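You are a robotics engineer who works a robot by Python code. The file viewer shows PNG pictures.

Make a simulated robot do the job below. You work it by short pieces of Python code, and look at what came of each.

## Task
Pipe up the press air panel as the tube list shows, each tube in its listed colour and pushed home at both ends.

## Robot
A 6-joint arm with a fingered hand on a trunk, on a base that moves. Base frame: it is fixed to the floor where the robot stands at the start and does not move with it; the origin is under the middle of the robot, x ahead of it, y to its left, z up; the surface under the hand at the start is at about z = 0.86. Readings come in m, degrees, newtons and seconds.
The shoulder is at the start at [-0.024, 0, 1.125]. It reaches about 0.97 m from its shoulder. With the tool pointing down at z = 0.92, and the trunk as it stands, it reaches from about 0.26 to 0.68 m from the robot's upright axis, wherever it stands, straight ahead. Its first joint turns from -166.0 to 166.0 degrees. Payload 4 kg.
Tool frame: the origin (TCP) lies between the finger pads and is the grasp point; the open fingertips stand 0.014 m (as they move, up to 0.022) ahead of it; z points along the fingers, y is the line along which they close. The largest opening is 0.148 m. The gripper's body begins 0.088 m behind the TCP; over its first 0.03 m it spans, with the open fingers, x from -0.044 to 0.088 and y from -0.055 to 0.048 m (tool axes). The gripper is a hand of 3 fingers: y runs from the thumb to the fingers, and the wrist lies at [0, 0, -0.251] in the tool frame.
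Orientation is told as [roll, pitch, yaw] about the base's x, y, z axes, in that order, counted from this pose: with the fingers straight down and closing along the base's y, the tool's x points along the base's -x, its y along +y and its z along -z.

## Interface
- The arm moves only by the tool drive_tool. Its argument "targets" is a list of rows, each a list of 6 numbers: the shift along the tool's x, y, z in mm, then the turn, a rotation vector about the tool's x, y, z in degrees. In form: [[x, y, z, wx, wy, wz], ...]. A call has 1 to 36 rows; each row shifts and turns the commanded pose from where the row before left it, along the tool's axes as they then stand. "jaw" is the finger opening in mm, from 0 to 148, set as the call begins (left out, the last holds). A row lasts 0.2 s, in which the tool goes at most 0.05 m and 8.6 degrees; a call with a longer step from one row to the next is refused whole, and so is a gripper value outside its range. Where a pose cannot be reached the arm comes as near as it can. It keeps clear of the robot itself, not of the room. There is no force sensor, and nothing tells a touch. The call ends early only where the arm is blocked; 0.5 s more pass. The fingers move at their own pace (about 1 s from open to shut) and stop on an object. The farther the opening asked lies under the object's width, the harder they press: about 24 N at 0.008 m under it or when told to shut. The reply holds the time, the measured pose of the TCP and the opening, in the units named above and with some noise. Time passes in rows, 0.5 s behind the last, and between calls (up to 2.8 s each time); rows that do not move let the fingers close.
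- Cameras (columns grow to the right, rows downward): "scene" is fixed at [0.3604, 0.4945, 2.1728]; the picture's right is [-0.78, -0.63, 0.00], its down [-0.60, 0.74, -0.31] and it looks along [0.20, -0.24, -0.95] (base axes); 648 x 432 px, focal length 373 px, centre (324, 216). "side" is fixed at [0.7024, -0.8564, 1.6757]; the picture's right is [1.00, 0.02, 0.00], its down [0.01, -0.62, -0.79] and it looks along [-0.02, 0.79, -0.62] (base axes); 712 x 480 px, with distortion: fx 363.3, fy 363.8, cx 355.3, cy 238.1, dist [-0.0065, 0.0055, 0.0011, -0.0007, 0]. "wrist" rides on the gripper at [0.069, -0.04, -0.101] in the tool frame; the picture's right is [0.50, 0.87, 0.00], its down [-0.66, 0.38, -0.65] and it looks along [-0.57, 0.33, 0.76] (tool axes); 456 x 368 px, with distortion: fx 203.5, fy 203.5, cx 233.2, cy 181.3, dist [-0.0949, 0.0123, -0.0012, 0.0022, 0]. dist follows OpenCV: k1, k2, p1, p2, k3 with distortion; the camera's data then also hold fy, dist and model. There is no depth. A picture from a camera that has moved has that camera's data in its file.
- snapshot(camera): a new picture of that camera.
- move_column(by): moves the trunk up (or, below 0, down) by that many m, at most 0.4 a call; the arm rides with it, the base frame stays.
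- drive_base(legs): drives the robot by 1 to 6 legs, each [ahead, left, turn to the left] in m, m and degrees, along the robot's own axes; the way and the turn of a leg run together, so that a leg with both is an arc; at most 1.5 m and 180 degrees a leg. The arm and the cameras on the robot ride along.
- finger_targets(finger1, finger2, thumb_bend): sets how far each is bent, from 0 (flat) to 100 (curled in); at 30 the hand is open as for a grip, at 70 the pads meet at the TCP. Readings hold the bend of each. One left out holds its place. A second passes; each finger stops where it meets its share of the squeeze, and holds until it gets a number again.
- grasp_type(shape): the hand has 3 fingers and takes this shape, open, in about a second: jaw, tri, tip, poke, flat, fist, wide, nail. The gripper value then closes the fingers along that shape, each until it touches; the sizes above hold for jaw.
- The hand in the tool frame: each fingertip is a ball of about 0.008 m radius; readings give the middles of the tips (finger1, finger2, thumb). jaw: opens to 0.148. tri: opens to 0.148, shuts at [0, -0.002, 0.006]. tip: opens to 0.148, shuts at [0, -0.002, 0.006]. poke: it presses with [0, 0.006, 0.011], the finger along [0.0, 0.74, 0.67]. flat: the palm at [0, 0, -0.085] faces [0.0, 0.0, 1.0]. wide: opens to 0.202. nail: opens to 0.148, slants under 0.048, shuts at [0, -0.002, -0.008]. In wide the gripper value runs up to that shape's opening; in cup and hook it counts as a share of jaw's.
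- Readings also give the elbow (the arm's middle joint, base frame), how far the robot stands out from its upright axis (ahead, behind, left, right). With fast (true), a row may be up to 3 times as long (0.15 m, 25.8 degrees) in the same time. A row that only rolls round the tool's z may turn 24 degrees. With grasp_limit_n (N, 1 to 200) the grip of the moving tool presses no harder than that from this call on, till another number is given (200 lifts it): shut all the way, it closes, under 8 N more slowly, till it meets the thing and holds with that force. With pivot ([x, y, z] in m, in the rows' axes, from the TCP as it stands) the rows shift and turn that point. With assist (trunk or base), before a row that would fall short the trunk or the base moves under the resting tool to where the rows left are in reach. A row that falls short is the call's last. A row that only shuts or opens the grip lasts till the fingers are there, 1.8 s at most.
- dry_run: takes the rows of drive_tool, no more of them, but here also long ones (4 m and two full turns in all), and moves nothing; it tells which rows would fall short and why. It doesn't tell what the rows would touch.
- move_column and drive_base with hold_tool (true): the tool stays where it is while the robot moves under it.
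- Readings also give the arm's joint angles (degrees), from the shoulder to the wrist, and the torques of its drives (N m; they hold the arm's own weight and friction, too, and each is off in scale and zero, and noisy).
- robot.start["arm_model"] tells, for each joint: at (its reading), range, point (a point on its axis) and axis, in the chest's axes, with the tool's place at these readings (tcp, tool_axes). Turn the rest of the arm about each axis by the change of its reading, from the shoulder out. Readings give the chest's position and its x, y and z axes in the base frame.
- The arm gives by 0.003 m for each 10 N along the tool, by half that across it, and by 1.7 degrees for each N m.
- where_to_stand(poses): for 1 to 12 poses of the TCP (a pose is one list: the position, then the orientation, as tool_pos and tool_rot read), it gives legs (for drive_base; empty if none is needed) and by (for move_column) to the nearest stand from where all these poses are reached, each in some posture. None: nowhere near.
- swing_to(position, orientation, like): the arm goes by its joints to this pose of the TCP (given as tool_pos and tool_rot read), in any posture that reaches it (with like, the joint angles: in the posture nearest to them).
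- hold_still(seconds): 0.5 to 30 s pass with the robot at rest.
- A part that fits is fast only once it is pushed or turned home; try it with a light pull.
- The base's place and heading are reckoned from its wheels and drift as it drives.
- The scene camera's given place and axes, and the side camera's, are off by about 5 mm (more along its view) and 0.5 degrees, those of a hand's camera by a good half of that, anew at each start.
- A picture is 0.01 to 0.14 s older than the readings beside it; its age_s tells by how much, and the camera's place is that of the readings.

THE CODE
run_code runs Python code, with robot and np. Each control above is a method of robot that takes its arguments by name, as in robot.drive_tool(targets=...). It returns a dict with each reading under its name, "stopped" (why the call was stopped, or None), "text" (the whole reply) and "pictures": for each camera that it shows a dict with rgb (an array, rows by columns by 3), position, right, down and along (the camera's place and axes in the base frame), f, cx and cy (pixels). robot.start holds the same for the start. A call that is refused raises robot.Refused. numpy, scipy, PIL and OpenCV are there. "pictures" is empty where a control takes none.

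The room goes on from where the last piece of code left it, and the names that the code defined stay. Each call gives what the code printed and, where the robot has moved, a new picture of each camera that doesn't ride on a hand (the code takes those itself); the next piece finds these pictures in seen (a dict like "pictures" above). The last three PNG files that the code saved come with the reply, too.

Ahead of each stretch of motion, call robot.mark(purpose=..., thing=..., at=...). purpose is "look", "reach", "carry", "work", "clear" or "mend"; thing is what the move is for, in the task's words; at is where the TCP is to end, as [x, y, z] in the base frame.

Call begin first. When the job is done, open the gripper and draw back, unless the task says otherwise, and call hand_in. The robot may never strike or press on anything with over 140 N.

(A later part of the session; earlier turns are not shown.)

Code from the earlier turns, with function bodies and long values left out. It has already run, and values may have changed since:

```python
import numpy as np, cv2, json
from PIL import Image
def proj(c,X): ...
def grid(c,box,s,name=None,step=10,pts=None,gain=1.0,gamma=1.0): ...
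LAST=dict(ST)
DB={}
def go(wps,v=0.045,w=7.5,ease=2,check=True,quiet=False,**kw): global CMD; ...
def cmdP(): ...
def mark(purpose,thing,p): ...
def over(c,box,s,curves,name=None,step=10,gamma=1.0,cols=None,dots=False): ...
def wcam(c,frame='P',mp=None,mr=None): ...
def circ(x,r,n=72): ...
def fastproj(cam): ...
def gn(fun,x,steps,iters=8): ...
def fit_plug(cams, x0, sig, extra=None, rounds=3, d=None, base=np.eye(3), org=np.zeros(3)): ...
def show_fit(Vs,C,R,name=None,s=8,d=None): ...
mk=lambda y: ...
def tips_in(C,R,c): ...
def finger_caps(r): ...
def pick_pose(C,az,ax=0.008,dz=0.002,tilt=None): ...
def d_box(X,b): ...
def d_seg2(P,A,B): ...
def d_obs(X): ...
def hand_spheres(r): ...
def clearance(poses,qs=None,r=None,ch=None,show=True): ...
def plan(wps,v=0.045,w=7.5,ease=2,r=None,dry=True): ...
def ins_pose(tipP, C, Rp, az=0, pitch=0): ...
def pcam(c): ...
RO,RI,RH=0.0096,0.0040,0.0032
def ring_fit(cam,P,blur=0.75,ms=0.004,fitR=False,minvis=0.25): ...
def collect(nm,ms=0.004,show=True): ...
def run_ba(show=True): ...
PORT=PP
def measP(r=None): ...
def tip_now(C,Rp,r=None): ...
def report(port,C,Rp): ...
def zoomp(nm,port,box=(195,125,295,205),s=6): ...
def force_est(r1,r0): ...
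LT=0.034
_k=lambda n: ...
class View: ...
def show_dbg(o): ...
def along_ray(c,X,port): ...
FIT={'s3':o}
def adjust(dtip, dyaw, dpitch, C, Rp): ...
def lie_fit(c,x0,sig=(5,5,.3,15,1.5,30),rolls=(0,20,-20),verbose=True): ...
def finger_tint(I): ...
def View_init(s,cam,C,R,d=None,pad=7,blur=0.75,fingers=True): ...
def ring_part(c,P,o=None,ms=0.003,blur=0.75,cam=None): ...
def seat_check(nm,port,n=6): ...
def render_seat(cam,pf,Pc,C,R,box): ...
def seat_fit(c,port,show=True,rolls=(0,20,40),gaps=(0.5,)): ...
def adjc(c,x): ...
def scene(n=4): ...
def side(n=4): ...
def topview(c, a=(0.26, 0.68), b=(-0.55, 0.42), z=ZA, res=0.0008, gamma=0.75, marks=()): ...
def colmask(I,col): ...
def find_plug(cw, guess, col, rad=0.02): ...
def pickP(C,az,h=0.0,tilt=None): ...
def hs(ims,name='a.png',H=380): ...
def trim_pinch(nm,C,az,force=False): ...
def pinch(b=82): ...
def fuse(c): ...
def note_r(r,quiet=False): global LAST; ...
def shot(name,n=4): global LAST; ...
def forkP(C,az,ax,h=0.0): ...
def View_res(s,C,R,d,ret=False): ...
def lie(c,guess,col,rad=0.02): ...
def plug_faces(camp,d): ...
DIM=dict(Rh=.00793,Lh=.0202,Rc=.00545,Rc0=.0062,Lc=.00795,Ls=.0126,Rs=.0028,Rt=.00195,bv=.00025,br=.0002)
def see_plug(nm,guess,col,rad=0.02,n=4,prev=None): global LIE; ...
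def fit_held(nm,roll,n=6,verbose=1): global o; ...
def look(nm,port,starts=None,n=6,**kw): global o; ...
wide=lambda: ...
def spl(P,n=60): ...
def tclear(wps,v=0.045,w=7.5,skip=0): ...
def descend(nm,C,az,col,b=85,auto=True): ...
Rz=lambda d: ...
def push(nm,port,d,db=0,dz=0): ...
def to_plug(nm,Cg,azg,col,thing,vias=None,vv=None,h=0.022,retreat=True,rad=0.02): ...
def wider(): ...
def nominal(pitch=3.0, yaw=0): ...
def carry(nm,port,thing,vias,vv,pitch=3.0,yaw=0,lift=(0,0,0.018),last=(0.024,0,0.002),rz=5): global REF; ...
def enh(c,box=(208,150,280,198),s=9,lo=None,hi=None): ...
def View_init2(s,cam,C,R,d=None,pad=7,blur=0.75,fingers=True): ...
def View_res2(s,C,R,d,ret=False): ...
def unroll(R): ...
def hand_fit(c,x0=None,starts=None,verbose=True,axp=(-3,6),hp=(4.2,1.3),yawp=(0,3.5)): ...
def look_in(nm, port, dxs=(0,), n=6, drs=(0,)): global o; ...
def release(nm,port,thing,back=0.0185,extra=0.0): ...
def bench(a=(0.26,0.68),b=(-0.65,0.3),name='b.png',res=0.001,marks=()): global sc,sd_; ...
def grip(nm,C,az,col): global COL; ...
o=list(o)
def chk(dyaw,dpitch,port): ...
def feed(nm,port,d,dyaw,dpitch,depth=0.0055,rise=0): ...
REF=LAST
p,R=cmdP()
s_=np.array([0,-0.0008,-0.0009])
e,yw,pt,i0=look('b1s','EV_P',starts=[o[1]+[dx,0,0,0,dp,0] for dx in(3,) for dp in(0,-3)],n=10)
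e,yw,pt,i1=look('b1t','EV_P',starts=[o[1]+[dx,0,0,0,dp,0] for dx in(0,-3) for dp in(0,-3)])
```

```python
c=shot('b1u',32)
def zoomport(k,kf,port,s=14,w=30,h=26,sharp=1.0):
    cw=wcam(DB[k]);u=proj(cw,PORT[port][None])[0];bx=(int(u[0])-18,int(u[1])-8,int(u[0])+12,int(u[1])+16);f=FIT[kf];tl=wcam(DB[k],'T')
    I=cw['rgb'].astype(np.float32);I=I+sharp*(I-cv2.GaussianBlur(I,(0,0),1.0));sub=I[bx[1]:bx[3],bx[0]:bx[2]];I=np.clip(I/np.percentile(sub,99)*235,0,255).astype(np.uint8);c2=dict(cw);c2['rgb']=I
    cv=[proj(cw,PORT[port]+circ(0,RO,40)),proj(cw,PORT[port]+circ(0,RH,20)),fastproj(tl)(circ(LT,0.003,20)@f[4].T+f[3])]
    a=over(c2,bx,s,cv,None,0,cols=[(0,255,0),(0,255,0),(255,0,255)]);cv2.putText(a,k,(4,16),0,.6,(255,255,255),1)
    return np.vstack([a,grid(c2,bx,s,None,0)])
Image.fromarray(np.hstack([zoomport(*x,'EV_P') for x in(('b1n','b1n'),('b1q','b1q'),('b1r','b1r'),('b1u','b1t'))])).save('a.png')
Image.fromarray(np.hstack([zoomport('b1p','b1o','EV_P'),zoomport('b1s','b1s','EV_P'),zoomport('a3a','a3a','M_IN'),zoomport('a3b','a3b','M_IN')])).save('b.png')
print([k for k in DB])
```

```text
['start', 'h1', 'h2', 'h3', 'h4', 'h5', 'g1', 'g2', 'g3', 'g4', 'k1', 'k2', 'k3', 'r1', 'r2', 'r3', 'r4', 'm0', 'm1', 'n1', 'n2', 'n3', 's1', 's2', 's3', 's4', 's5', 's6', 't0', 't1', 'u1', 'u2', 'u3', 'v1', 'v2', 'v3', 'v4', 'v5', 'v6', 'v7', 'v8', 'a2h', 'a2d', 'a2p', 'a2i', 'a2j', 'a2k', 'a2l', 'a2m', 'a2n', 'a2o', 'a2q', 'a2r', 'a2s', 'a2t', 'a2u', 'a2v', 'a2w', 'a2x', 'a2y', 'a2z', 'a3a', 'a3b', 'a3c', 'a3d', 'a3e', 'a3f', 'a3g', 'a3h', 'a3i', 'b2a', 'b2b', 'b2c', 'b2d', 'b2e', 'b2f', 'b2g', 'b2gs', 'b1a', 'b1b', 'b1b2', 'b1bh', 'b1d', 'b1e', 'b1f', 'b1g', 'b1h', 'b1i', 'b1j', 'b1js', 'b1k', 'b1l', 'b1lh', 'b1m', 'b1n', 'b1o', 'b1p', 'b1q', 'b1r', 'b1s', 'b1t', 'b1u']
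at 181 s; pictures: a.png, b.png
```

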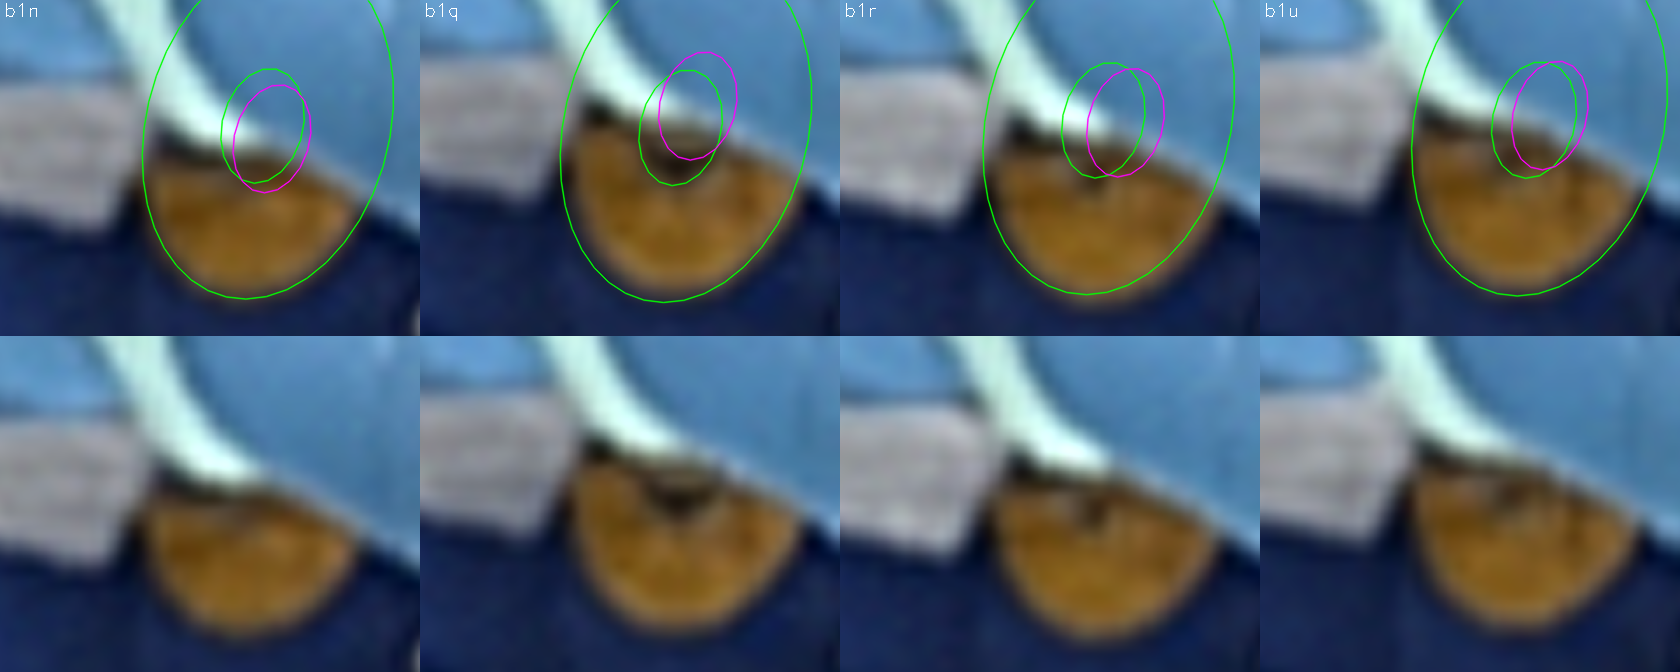

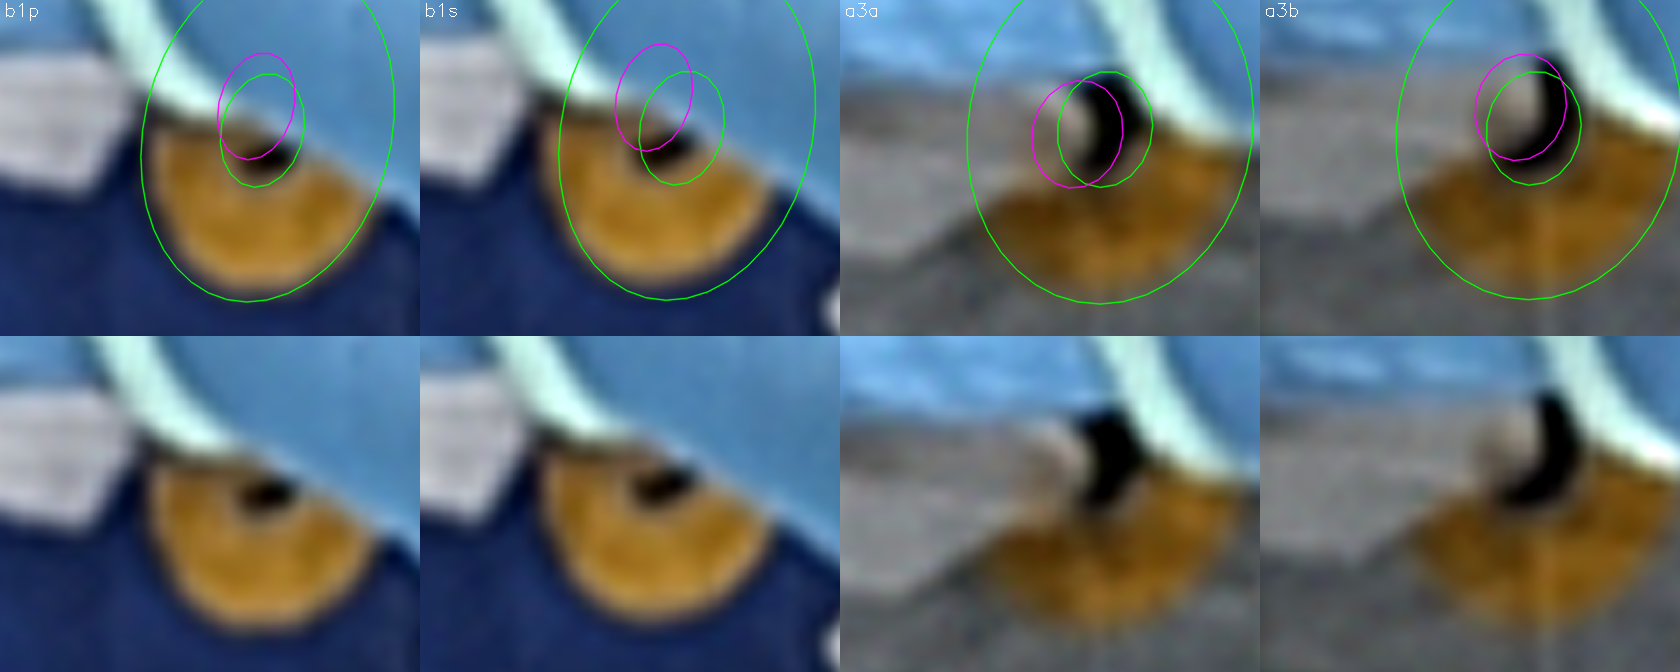

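```python
mark('work','blue tube: push plug into EJECTOR VALVE P',cmdP()[0]+[0.018,-0.0015,-0.001])
p,R=cmdP();go([(p+[-0.001,-0.0015,-0.001],R)],v=0.002,ease=1,quiet=True);print('F',np.round(force_est(LAST,REF),1))
e,yw,pt,i1=look('b1v','EV_P',starts=[o[1]+[dx,0,0,0,dp,0] for dx in(0,3) for dp in(0,-3)],n=12);hs([i1,zoomport('b1v','b1v','EV_P')],H=400)
```

```text
F [ 5.6  0.2 -0.3]
b1v fit 0.57 [ 3.9 -0.1 -5.1  0.1  8.3 17.5] pinch [-6.3 -0.3  6.3] | ring [ 1.  -0.1] area 17 con 34 | tip-port [ 1.  -1.  -1.5] tip-ring [ 1.  -1.9 -1.4] yaw 0.1 pitch 0.9 tips [[9.9, -1.4, -0.5], [-10.7, -0.2, -1.5]] err [-2.7 -1.   1. ]
at 182 s; pictures: scene, side, a.png
```

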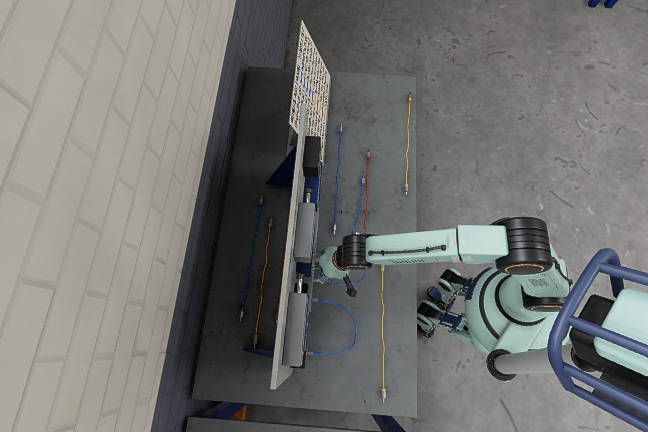

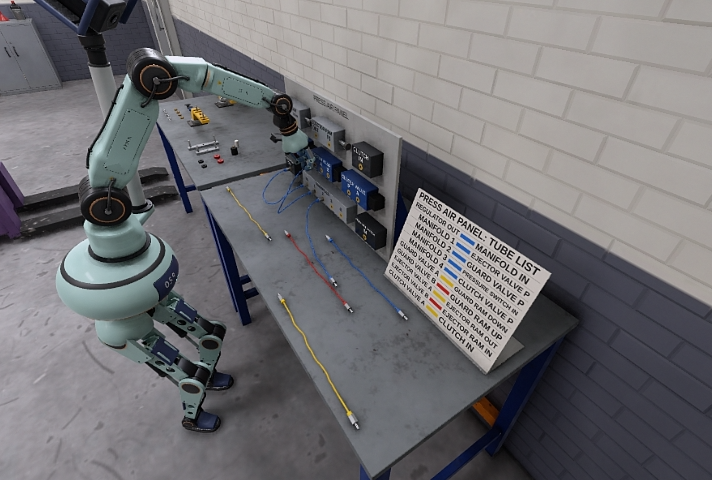

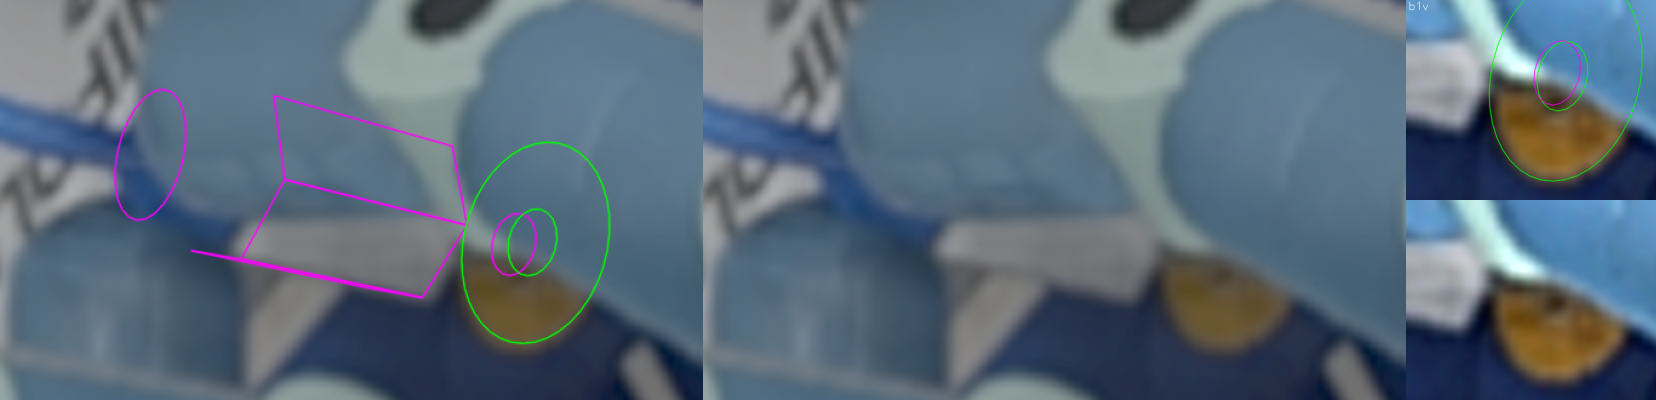

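```python
from scipy.ndimage import map_coordinates
def hexcorners(C,R):
    a=np.radians(90+60*np.arange(6));return [C+np.c_[np.full(6,x),DIM['Rh']*np.cos(a),DIM['Rh']*np.sin(a)]@R.T for x in(0,DIM['Lh'])]
def big(k,f,bx=(228,168,284,196),s=24,frame='T'):
    cw=wcam(DB[k],frame);I=cw['rgb'].astype(np.float32);sub=I[bx[1]:bx[3],bx[0]:bx[2]];c2=dict(cw);c2['rgb']=np.clip(I/np.percentile(sub,98)*235,0,255).astype(np.uint8)
    F=plug_faces(f[4].T@(cw['position']-f[3]),DIM);pf=fastproj(cw)
    cv=[pf(np.vstack([Pn,Pn[:1]])@f[4].T+f[3]) for n_,Pn in F if (n_[0]=='h' and n_!='hr') or n_=='cr']
    return over(c2,bx,s,cv,None,5,cols=[(255,0,255)]*len(cv))
Image.fromarray(np.vstack([big('b1u',FIT['b1t'],(220,162,284,196),18),big('b1v',FIT['b1v'],(220,162,284,196),18)])).save('a.png')
Image.fromarray(np.vstack([big('b1lh',FIT['b1lh'],(220,162,284,196),18),big('b1p',FIT['b1o'],(220,162,284,196),18)])).save('b.png')
```

```text
at 182 s; pictures: a.png, b.png
```

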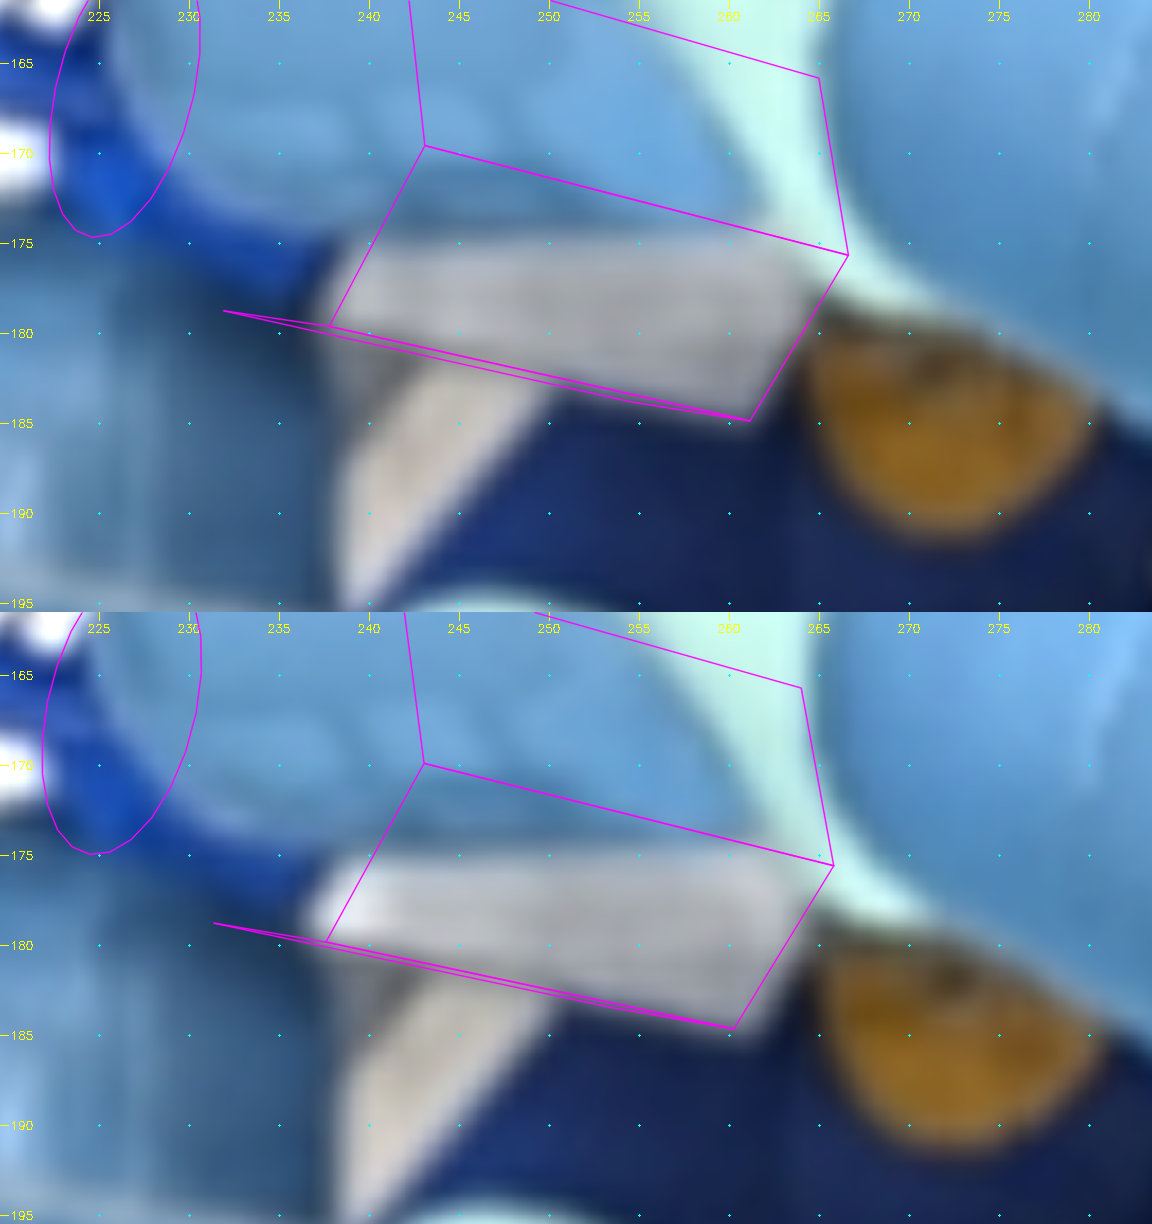

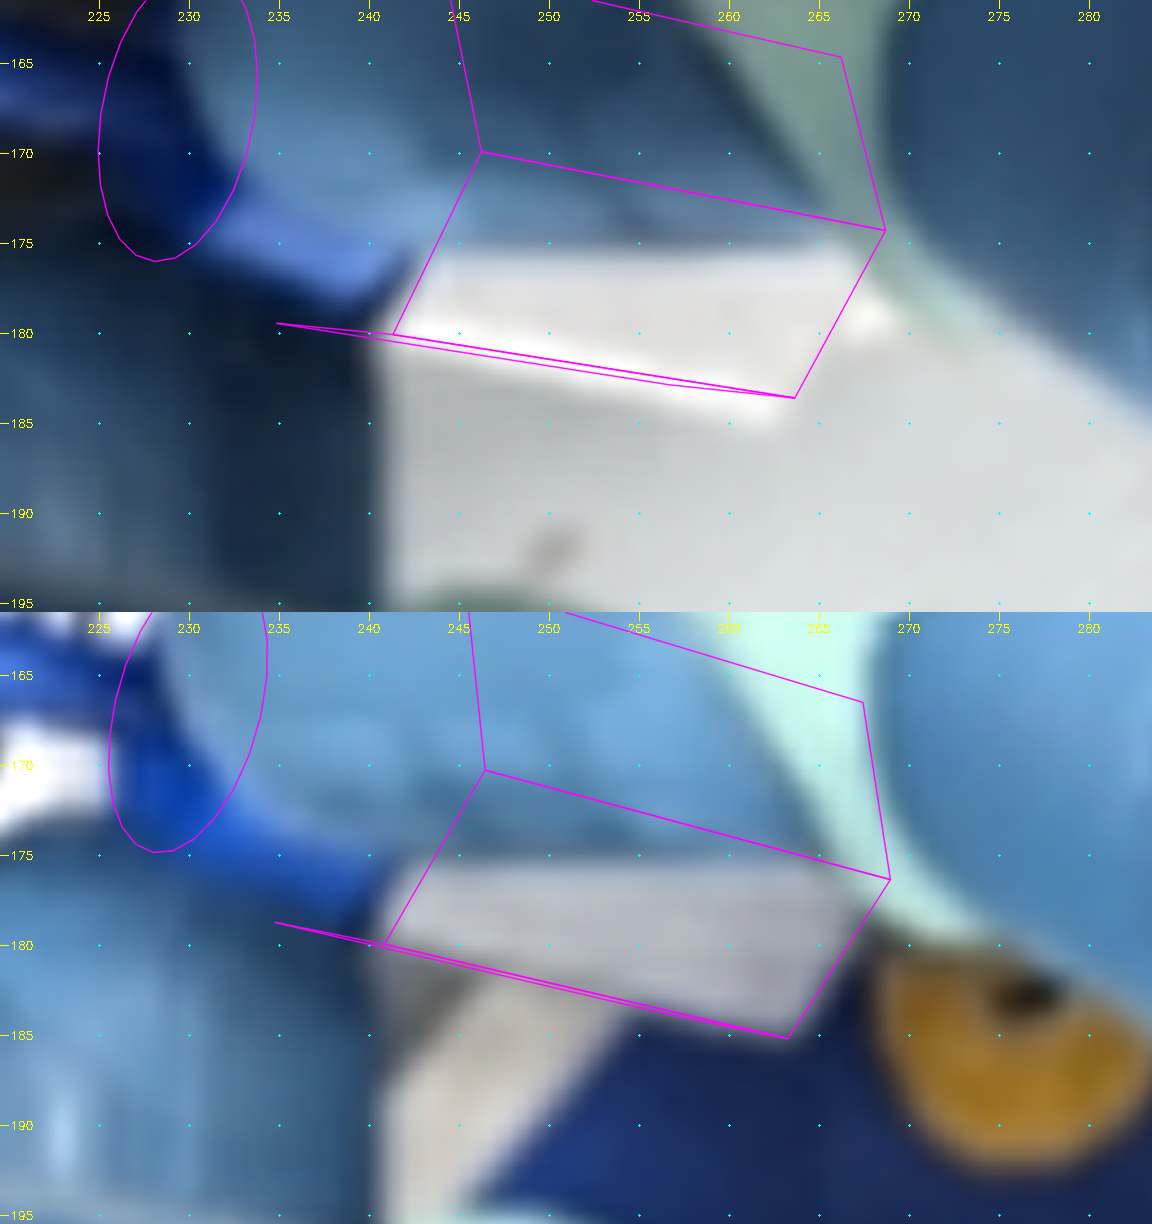

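```python
p,R=cmdP()
go([(p+[-0.007,0,0],R)],v=0.006,ease=1,quiet=True)
c=shot('b1w',10)
go([(p+[0.001,0,0],R)],v=0.004,ease=1,quiet=True);print('F',np.round(force_est(LAST,REF),1))
e,yw,pt,i1=look('b1x','EV_P',starts=[o[1]+[dx,0,0,1,dp,0] for dx in(0,3) for dp in(0,2)],n=12)
Image.fromarray(np.vstack([big('b1w',FIT['b1s'],(220,162,284,196),14),big('b1x',FIT['b1x'],(220,162,284,196),14)])).save('a.png')
```

```text
F [8.  0.7 0. ]
b1x fit 0.60 [ 3.6 -0.1 -5.   1.7 11.2 17.2] pinch [-6.  -0.6  6.2] | ring [ 0.3 -0.4] area 13 con 34 | tip-port [ 0.6 -0.2 -0.1] tip-ring [ 0.6 -0.6  0.3] yaw 1.8 pitch 3.7 tips [[9.2, -1.7, -0.7], [-11.0, -0.7, -0.8]] err [-3.8 -1.1  0.7]
at 184 s; pictures: scene, side, a.png
```

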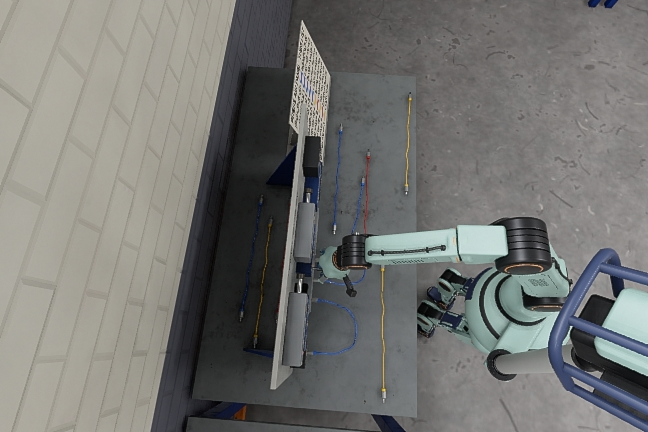

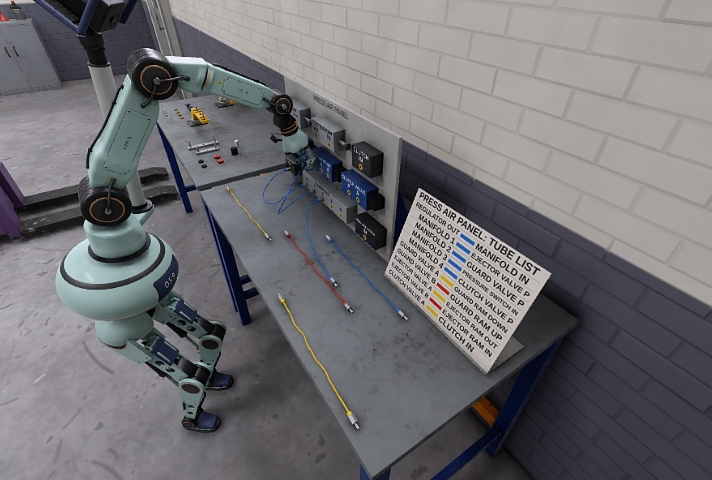

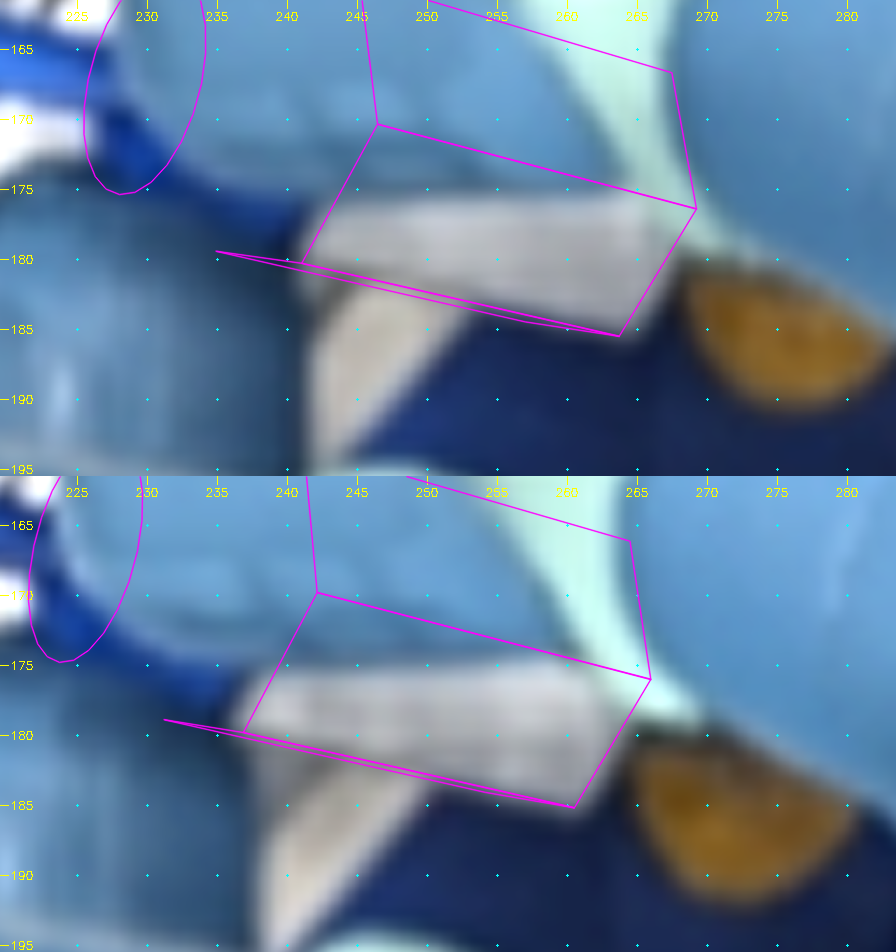

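```python
def rg(k1,k2,bx=(150,120,400,330),s=3.4):
    a=cv2.cvtColor(grid(DB[k1],bx,s,None,0,gamma=0.7),cv2.COLOR_RGB2GRAY);b=cv2.cvtColor(grid(DB[k2],bx,s,None,0,gamma=0.7),cv2.COLOR_RGB2GRAY);return np.dstack([a,b,b])
Image.fromarray(np.hstack([rg('b1w','b1x'),rg('b1f','b1h')])).save('a.png')
def track(k1,k2,u,v,h=7):
    a=cv2.cvtColor(DB[k1]['rgb'],cv2.COLOR_RGB2GRAY);b=cv2.cvtColor(DB[k2]['rgb'],cv2.COLOR_RGB2GRAY)
    p,st,_=cv2.calcOpticalFlowPyrLK(a,b,np.float32([[u,v]]),None,winSize=(2*h+1,2*h+1),maxLevel=1);return np.round(p[0]-[u,v],1).tolist()
for k1,k2 in(('b1w','b1x'),('b1s','b1t'),('b1f','b1h'),('b2d','b2f'),('a3b','a3a')):
    print(k1,k2,'f1 DIP',track(k1,k2,268,150),'f1 PIP',track(k1,k2,319,171,10),'thumb DIP',track(k1,k2,253,207),'thumb PIP',track(k1,k2,191,196,10),'tips',np.round((np.array(DB[k2]['r']['fingertips'])-DB[k1]['r']['fingertips'])*1e3,1).tolist(),np.round(force_est(DB[k2]['r'],DB[k1]['r']),1))
sd_=side(12);sc=scene(12);hs([grid(sd_,(265,110,345,190),8,None,0,gamma=0.7),grid(sc,(300,230,380,310),8,None,0,gamma=0.7)],'b.png',600)
```

```text
b1w b1x f1 DIP [-3.9, -0.9] f1 PIP [-2.4, -1.2] thumb DIP [0.1, -0.4] thumb PIP [0.3, 0.2] tips [[-0.2, -2.5, -0.5], [-0.7, -3.1, -1.3], [-0.2, -0.2, 0.5]] [8.3 0.8 0. ]
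b1s b1t f1 DIP [-3.0, -0.9] f1 PIP [-1.9, -1.0] thumb DIP [0.2, -0.0] thumb PIP [0.2, 0.1] tips [[-0.2, -1.6, -0.3], [-0.1, -2.4, -0.7], [0.0, 0.0, 0.0]] [7.6 0.7 0.3]
b1f b1h f1 DIP [-4.3, -2.3] f1 PIP [-2.4, -2.1] thumb DIP [-0.1, 0.2] thumb PIP [-0.2, -0.1] tips [[-1.5, -2.7, -0.2], [0.5, -2.9, -0.3], [0.0, 0.0, 0.0]] [ 7.4 -0.2  0.8]
b2d b2f f1 DIP [-6.9, -3.6] f1 PIP [-3.3, -3.5] thumb DIP [1.2, -1.1] thumb PIP [2.6, 1.6] tips [[0.9, -7.4, -2.6], [-0.9, -7.5, -1.3], [0.0, 0.0, 0.0]] [12.8 -0.2 -0.2]
a3b a3a f1 DIP [-2.4, -2.2] f1 PIP [-0.9, -1.8] thumb DIP [-0.2, 0.1] thumb PIP [-0.2, -0.2] tips [[1.7, -2.9, -0.2], [0.4, -3.7, -0.5], [0.0, 0.0, 0.0]] [10.2 -0.7 -1.2]
at 184 s; pictures: a.png, b.png
```

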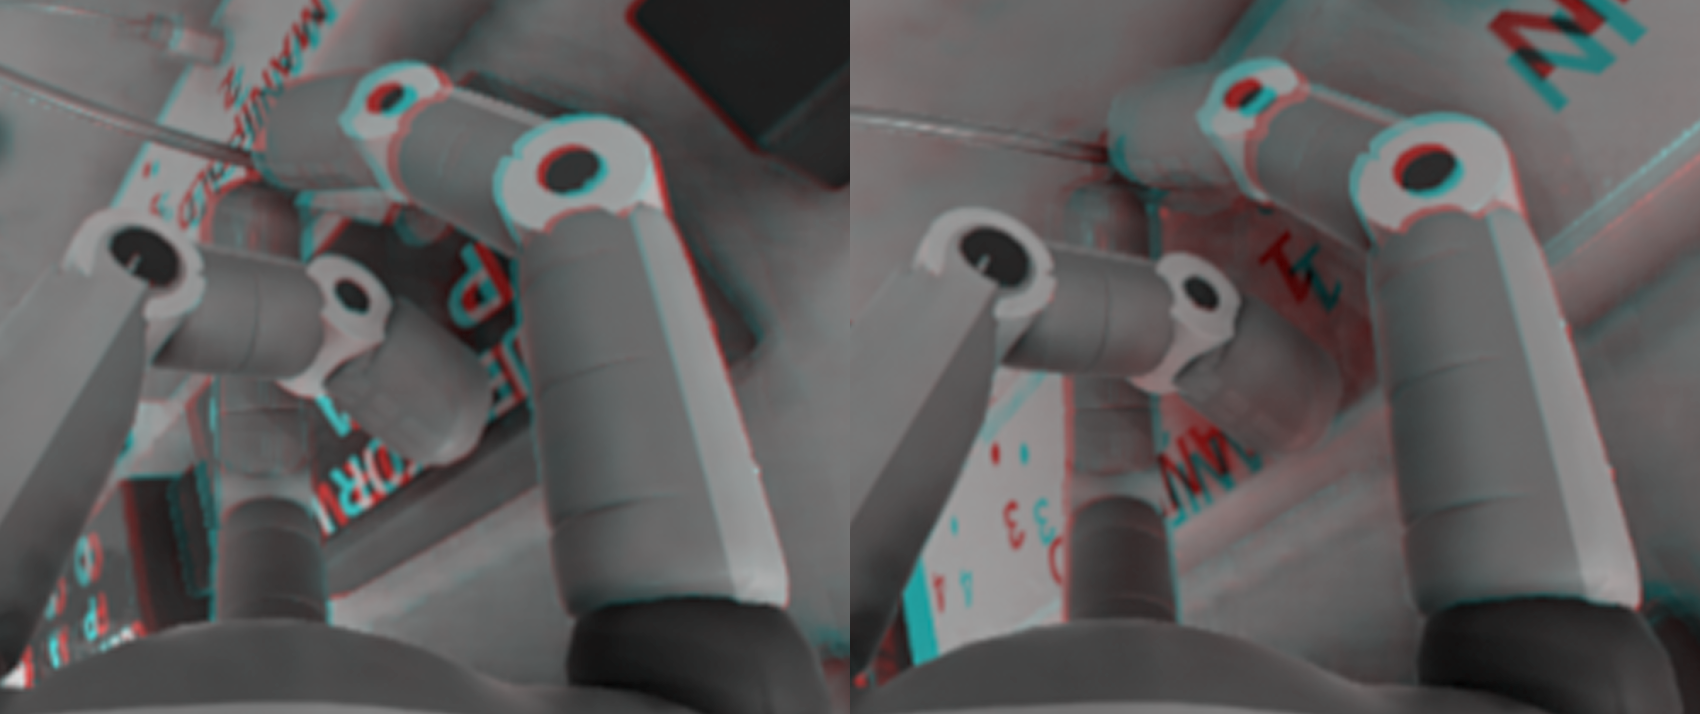

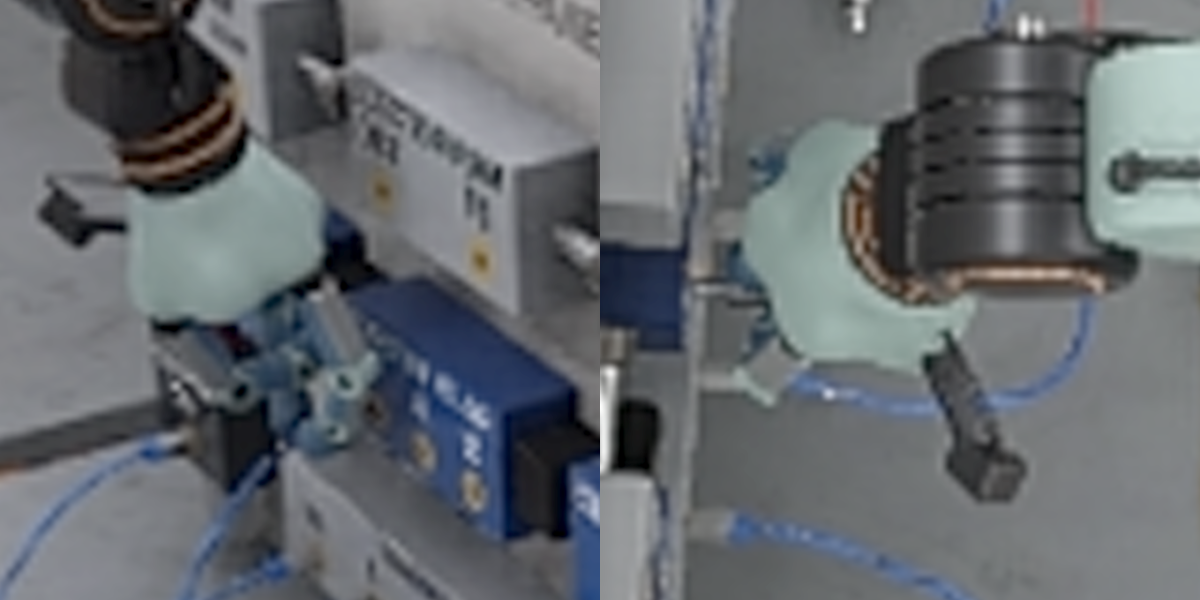

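```python
mark('mend','blue tube: re-aim plug at EJECTOR VALVE P',cmdP()[0]+[-0.008,0,0])
p,R=cmdP();p0=p.copy()
p1,R1=adjust([-0.0105,-0.0012,-0.0009],-2.5,-1.5,o[3],o[4])
go([(p+[-0.0085,0,0],R),(p1,R1),(p1+[0.0035,0,0],R1)],v=[0.006,0.002,0.003],w=2,ease=1,quiet=True)
e,yw,pt,i1=look('b1y','EV_P',starts=[o[1]+[dx,0,0,0,dp,0] for dx in(2,4) for dp in(0,2)],n=24);print('F',np.round(force_est(LAST,REF),1))
Image.fromarray(np.vstack([big('b1y',FIT['b1y'],(220,162,284,196),14),big('b1s',FIT['b1s'],(220,162,284,196),14)])).save('a.png')
Image.fromarray(np.hstack([zoomport('b1y','b1y','EV_P'),zoomport('b1s','b1s','EV_P'),zoomport('a3b','a3b','M_IN')])).save('b.png')
```

```text
b1y fit 0.57 [ 6.8  0.4 -4.4  4.3 13.8 17.7] pinch [-6.3 -0.1  6.1] | ring [ 0.6 -1.1] area 16 con 37 | tip-port [-0.6  0.8  0.7] tip-ring [-0.6  0.2  1.8] yaw 1.8 pitch 5.0 tips [[9.7, 0.9, -0.1], [-10.2, 1.8, 0.5]] err [-1.1 -0.8  0.5]
F [ 0.  -0.  -0.2]
at 185 s; pictures: scene, side, a.png, b.png
```

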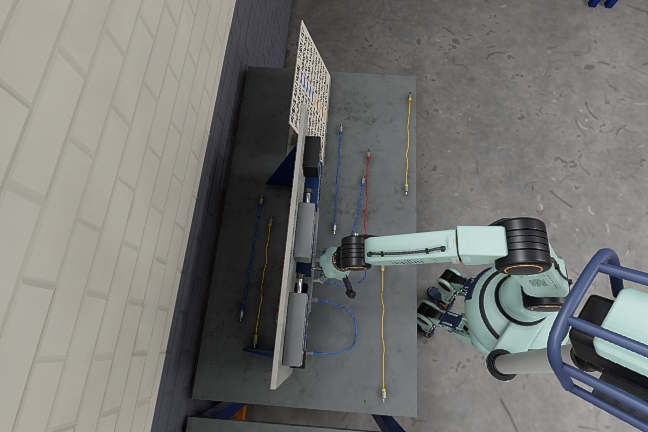

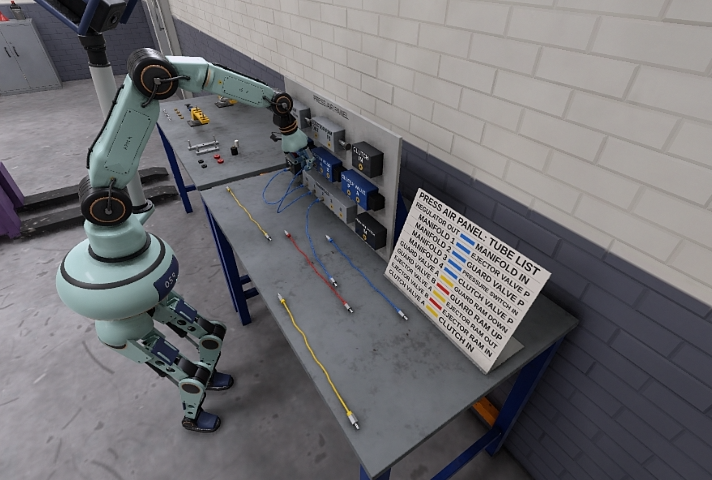

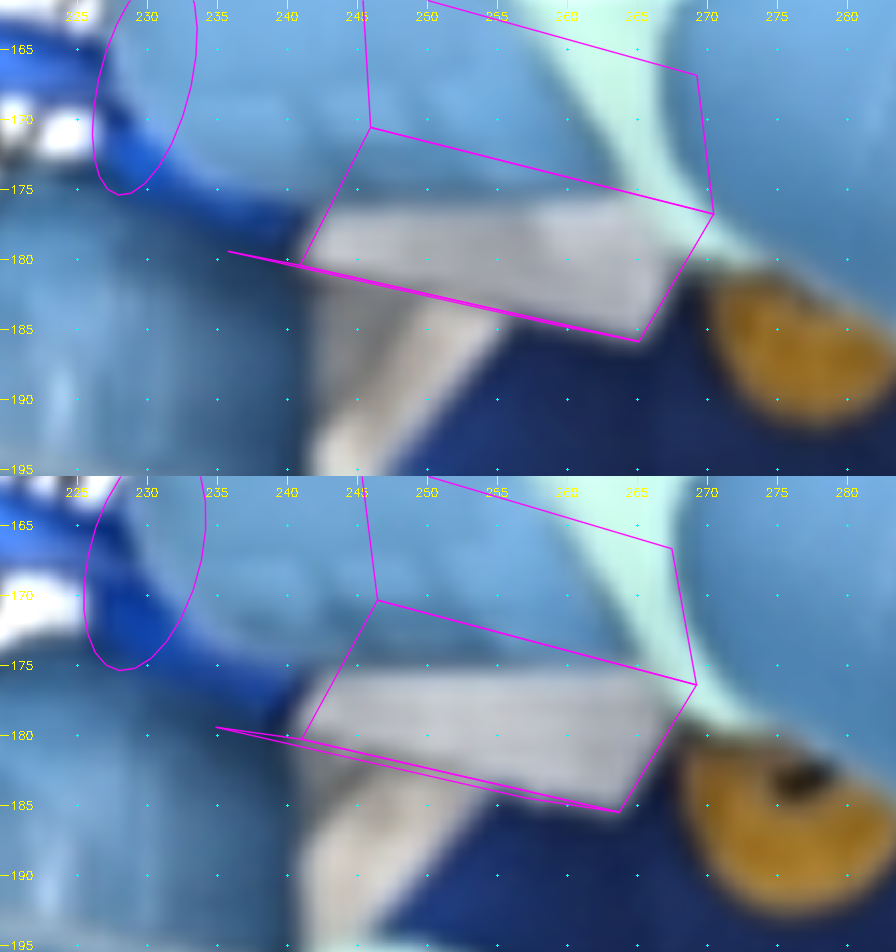

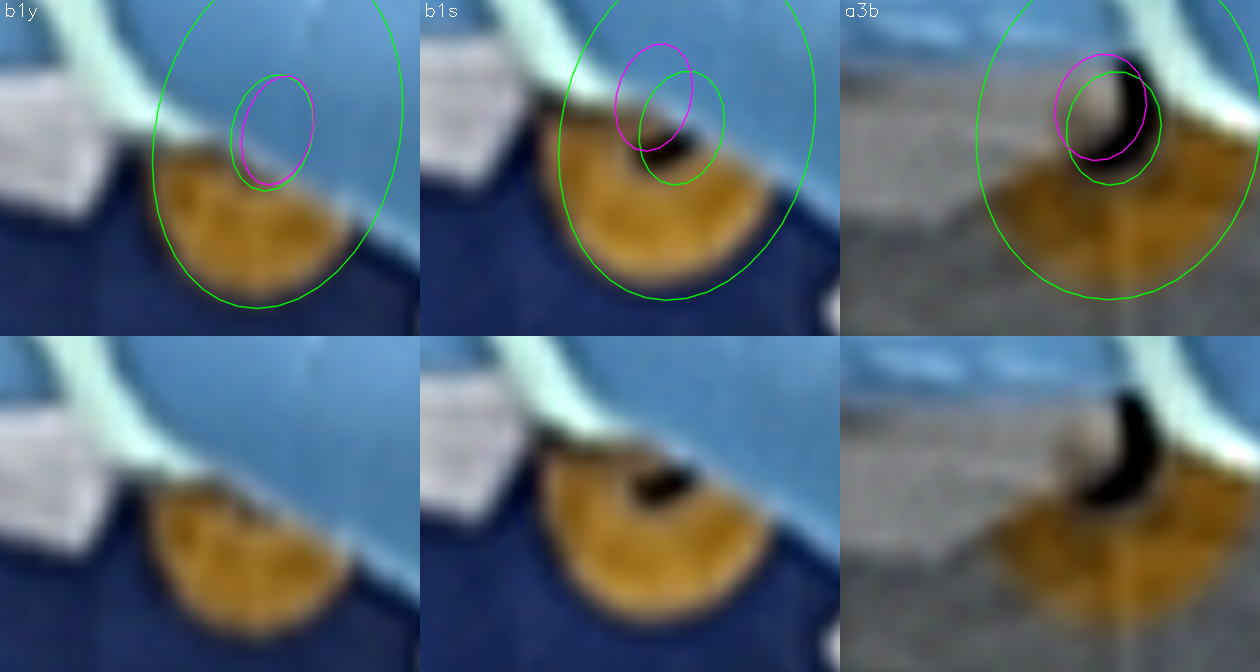

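```python
p,R=cmdP();s_=np.array([0,-0.0006,-0.0018])
go([(p+s_+[-0.002,0,0],R),(p+s_+[-0.0003,0,0],R)],v=0.002,ease=1,quiet=True)
e,yw,pt,i1=look('b1z','EV_P',starts=[o[1]+[0,0,0,d,d,0] for d in(-3,0,3)],n=24,verbose=1);REF=LAST
Image.fromarray(np.vstack([big('b1z',FIT['b1z'],(220,162,284,196),14),big('b1y',FIT['b1y'],(220,162,284,196),14)])).save('a.png')
Image.fromarray(np.hstack([zoomport('b1z','b1z','EV_P'),zoomport('b1s','b1s','EV_P'),zoomport('a3b','a3b','M_IN')])).save('b.png')
```

```text
0.552 [ 6.6  0.6 -4.1  5.  14.3 16.9] tip [39.4  3.5  4.3] pinch at [-6.1 -0.3  5.9]
0.562 [ 6.7  0.4 -4.2  6.2 15.8 16.5] tip [39.2  4.   5. ] pinch at [-6.  -0.1  6.2]
0.564 [ 7.2  0.1 -4.5  2.3 11.2 17.8] tip [40.5  1.4  2.1] pinch at [-6.9 -0.   6.1]
b1z fit 0.55 [ 6.6  0.6 -4.1  5.  14.3 16.9] pinch [-6.1 -0.3  5.9] | ring [ 0.1 -0.7] area 17 con 34 | tip-port [-0.9 -0.1 -0. ] tip-ring [-0.9 -0.3  0.7] yaw 2.5 pitch 5.4 tips [[9.7, 0.9, -0.1], [-10.2, 1.8, 0.5]] err [-0.8 -1.7  1. ]
at 187 s; pictures: scene, side, a.png, b.png
```

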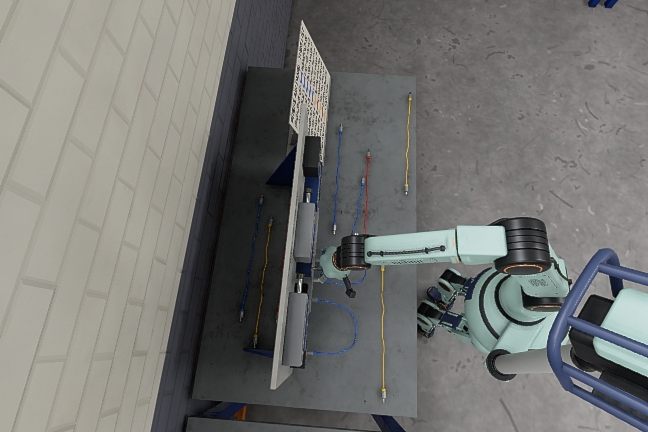

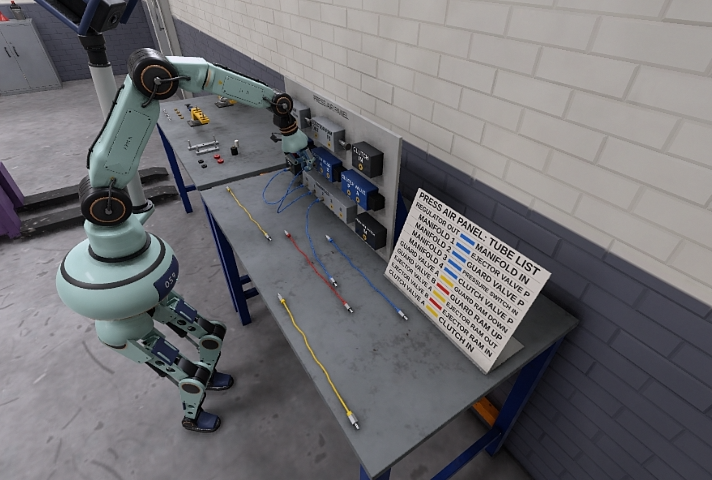

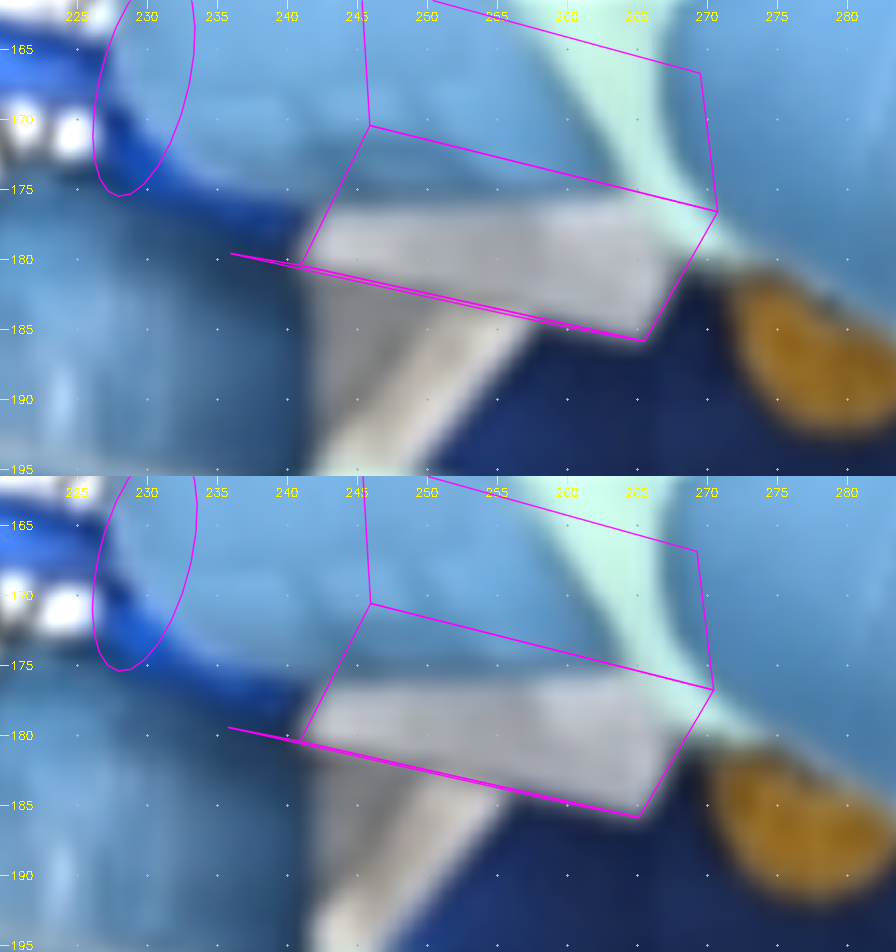

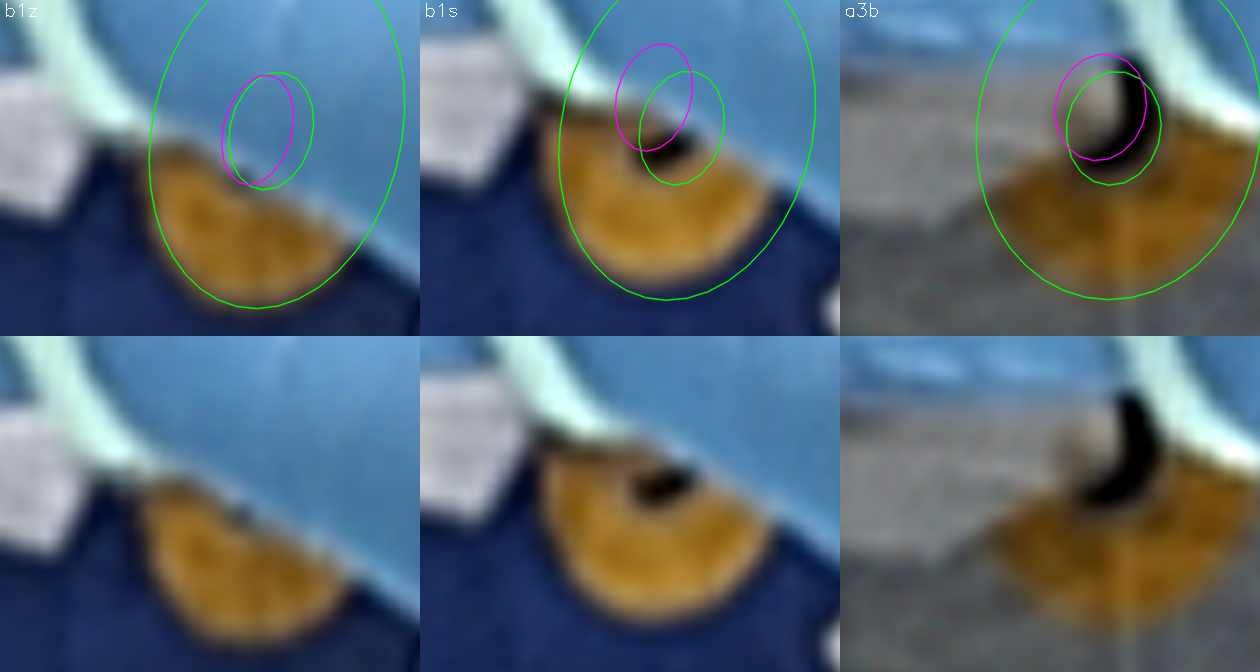

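```python
mark('work','blue tube: push plug into EJECTOR VALVE P',cmdP()[0]+[0.02,0,0])
p,R=cmdP();go([(p+[0.007,0,0.0],R)],v=0.004,ease=1,quiet=True);print('F',np.round(force_est(LAST,REF),1))
e,yw,pt,i1=look('b1A','EV_P',starts=[o[1]+[dx,0,0,d,d,0] for d in(-4,-1,2) for dx in(0,-3)],n=16,verbose=1)
Image.fromarray(np.vstack([big('b1A',FIT['b1A'],(220,162,284,196),14),big('b1x',FIT['b1x'],(220,162,284,196),14)])).save('a.png')
```

```text
F [3.8 0.4 0.5]
0.568 [ 5.8  0.6 -4.   2.5 12.  18.4] tip [39.1  2.   3. ] pinch at [-6.4 -0.2  5.5]
0.572 [ 5.7  0.7 -3.9  5.8 16.  17.8] tip [38.2  4.   5.4] pinch at [-5.9  0.   5.8]
0.582 [ 5.8  0.7 -3.9  3.2 12.9 18.2] tip [38.9  2.5  3.6] pinch at [-6.3 -0.2  5.5]
b1A fit 0.57 [ 5.8  0.6 -4.   2.5 12.  18.4] pinch [-6.4 -0.2  5.5] | ring [ 0.9 -0.7] area 25 con 28 | tip-port [ 3.5 -0.7 -1.8] tip-ring [ 3.5 -1.6 -1. ] yaw 0.1 pitch 2.9 tips [[10.4, -0.6, -0.7], [-10.2, 1.8, 0.5]] err [-2.9 -0.9  0.6]
at 187 s; pictures: scene, side, a.png
```

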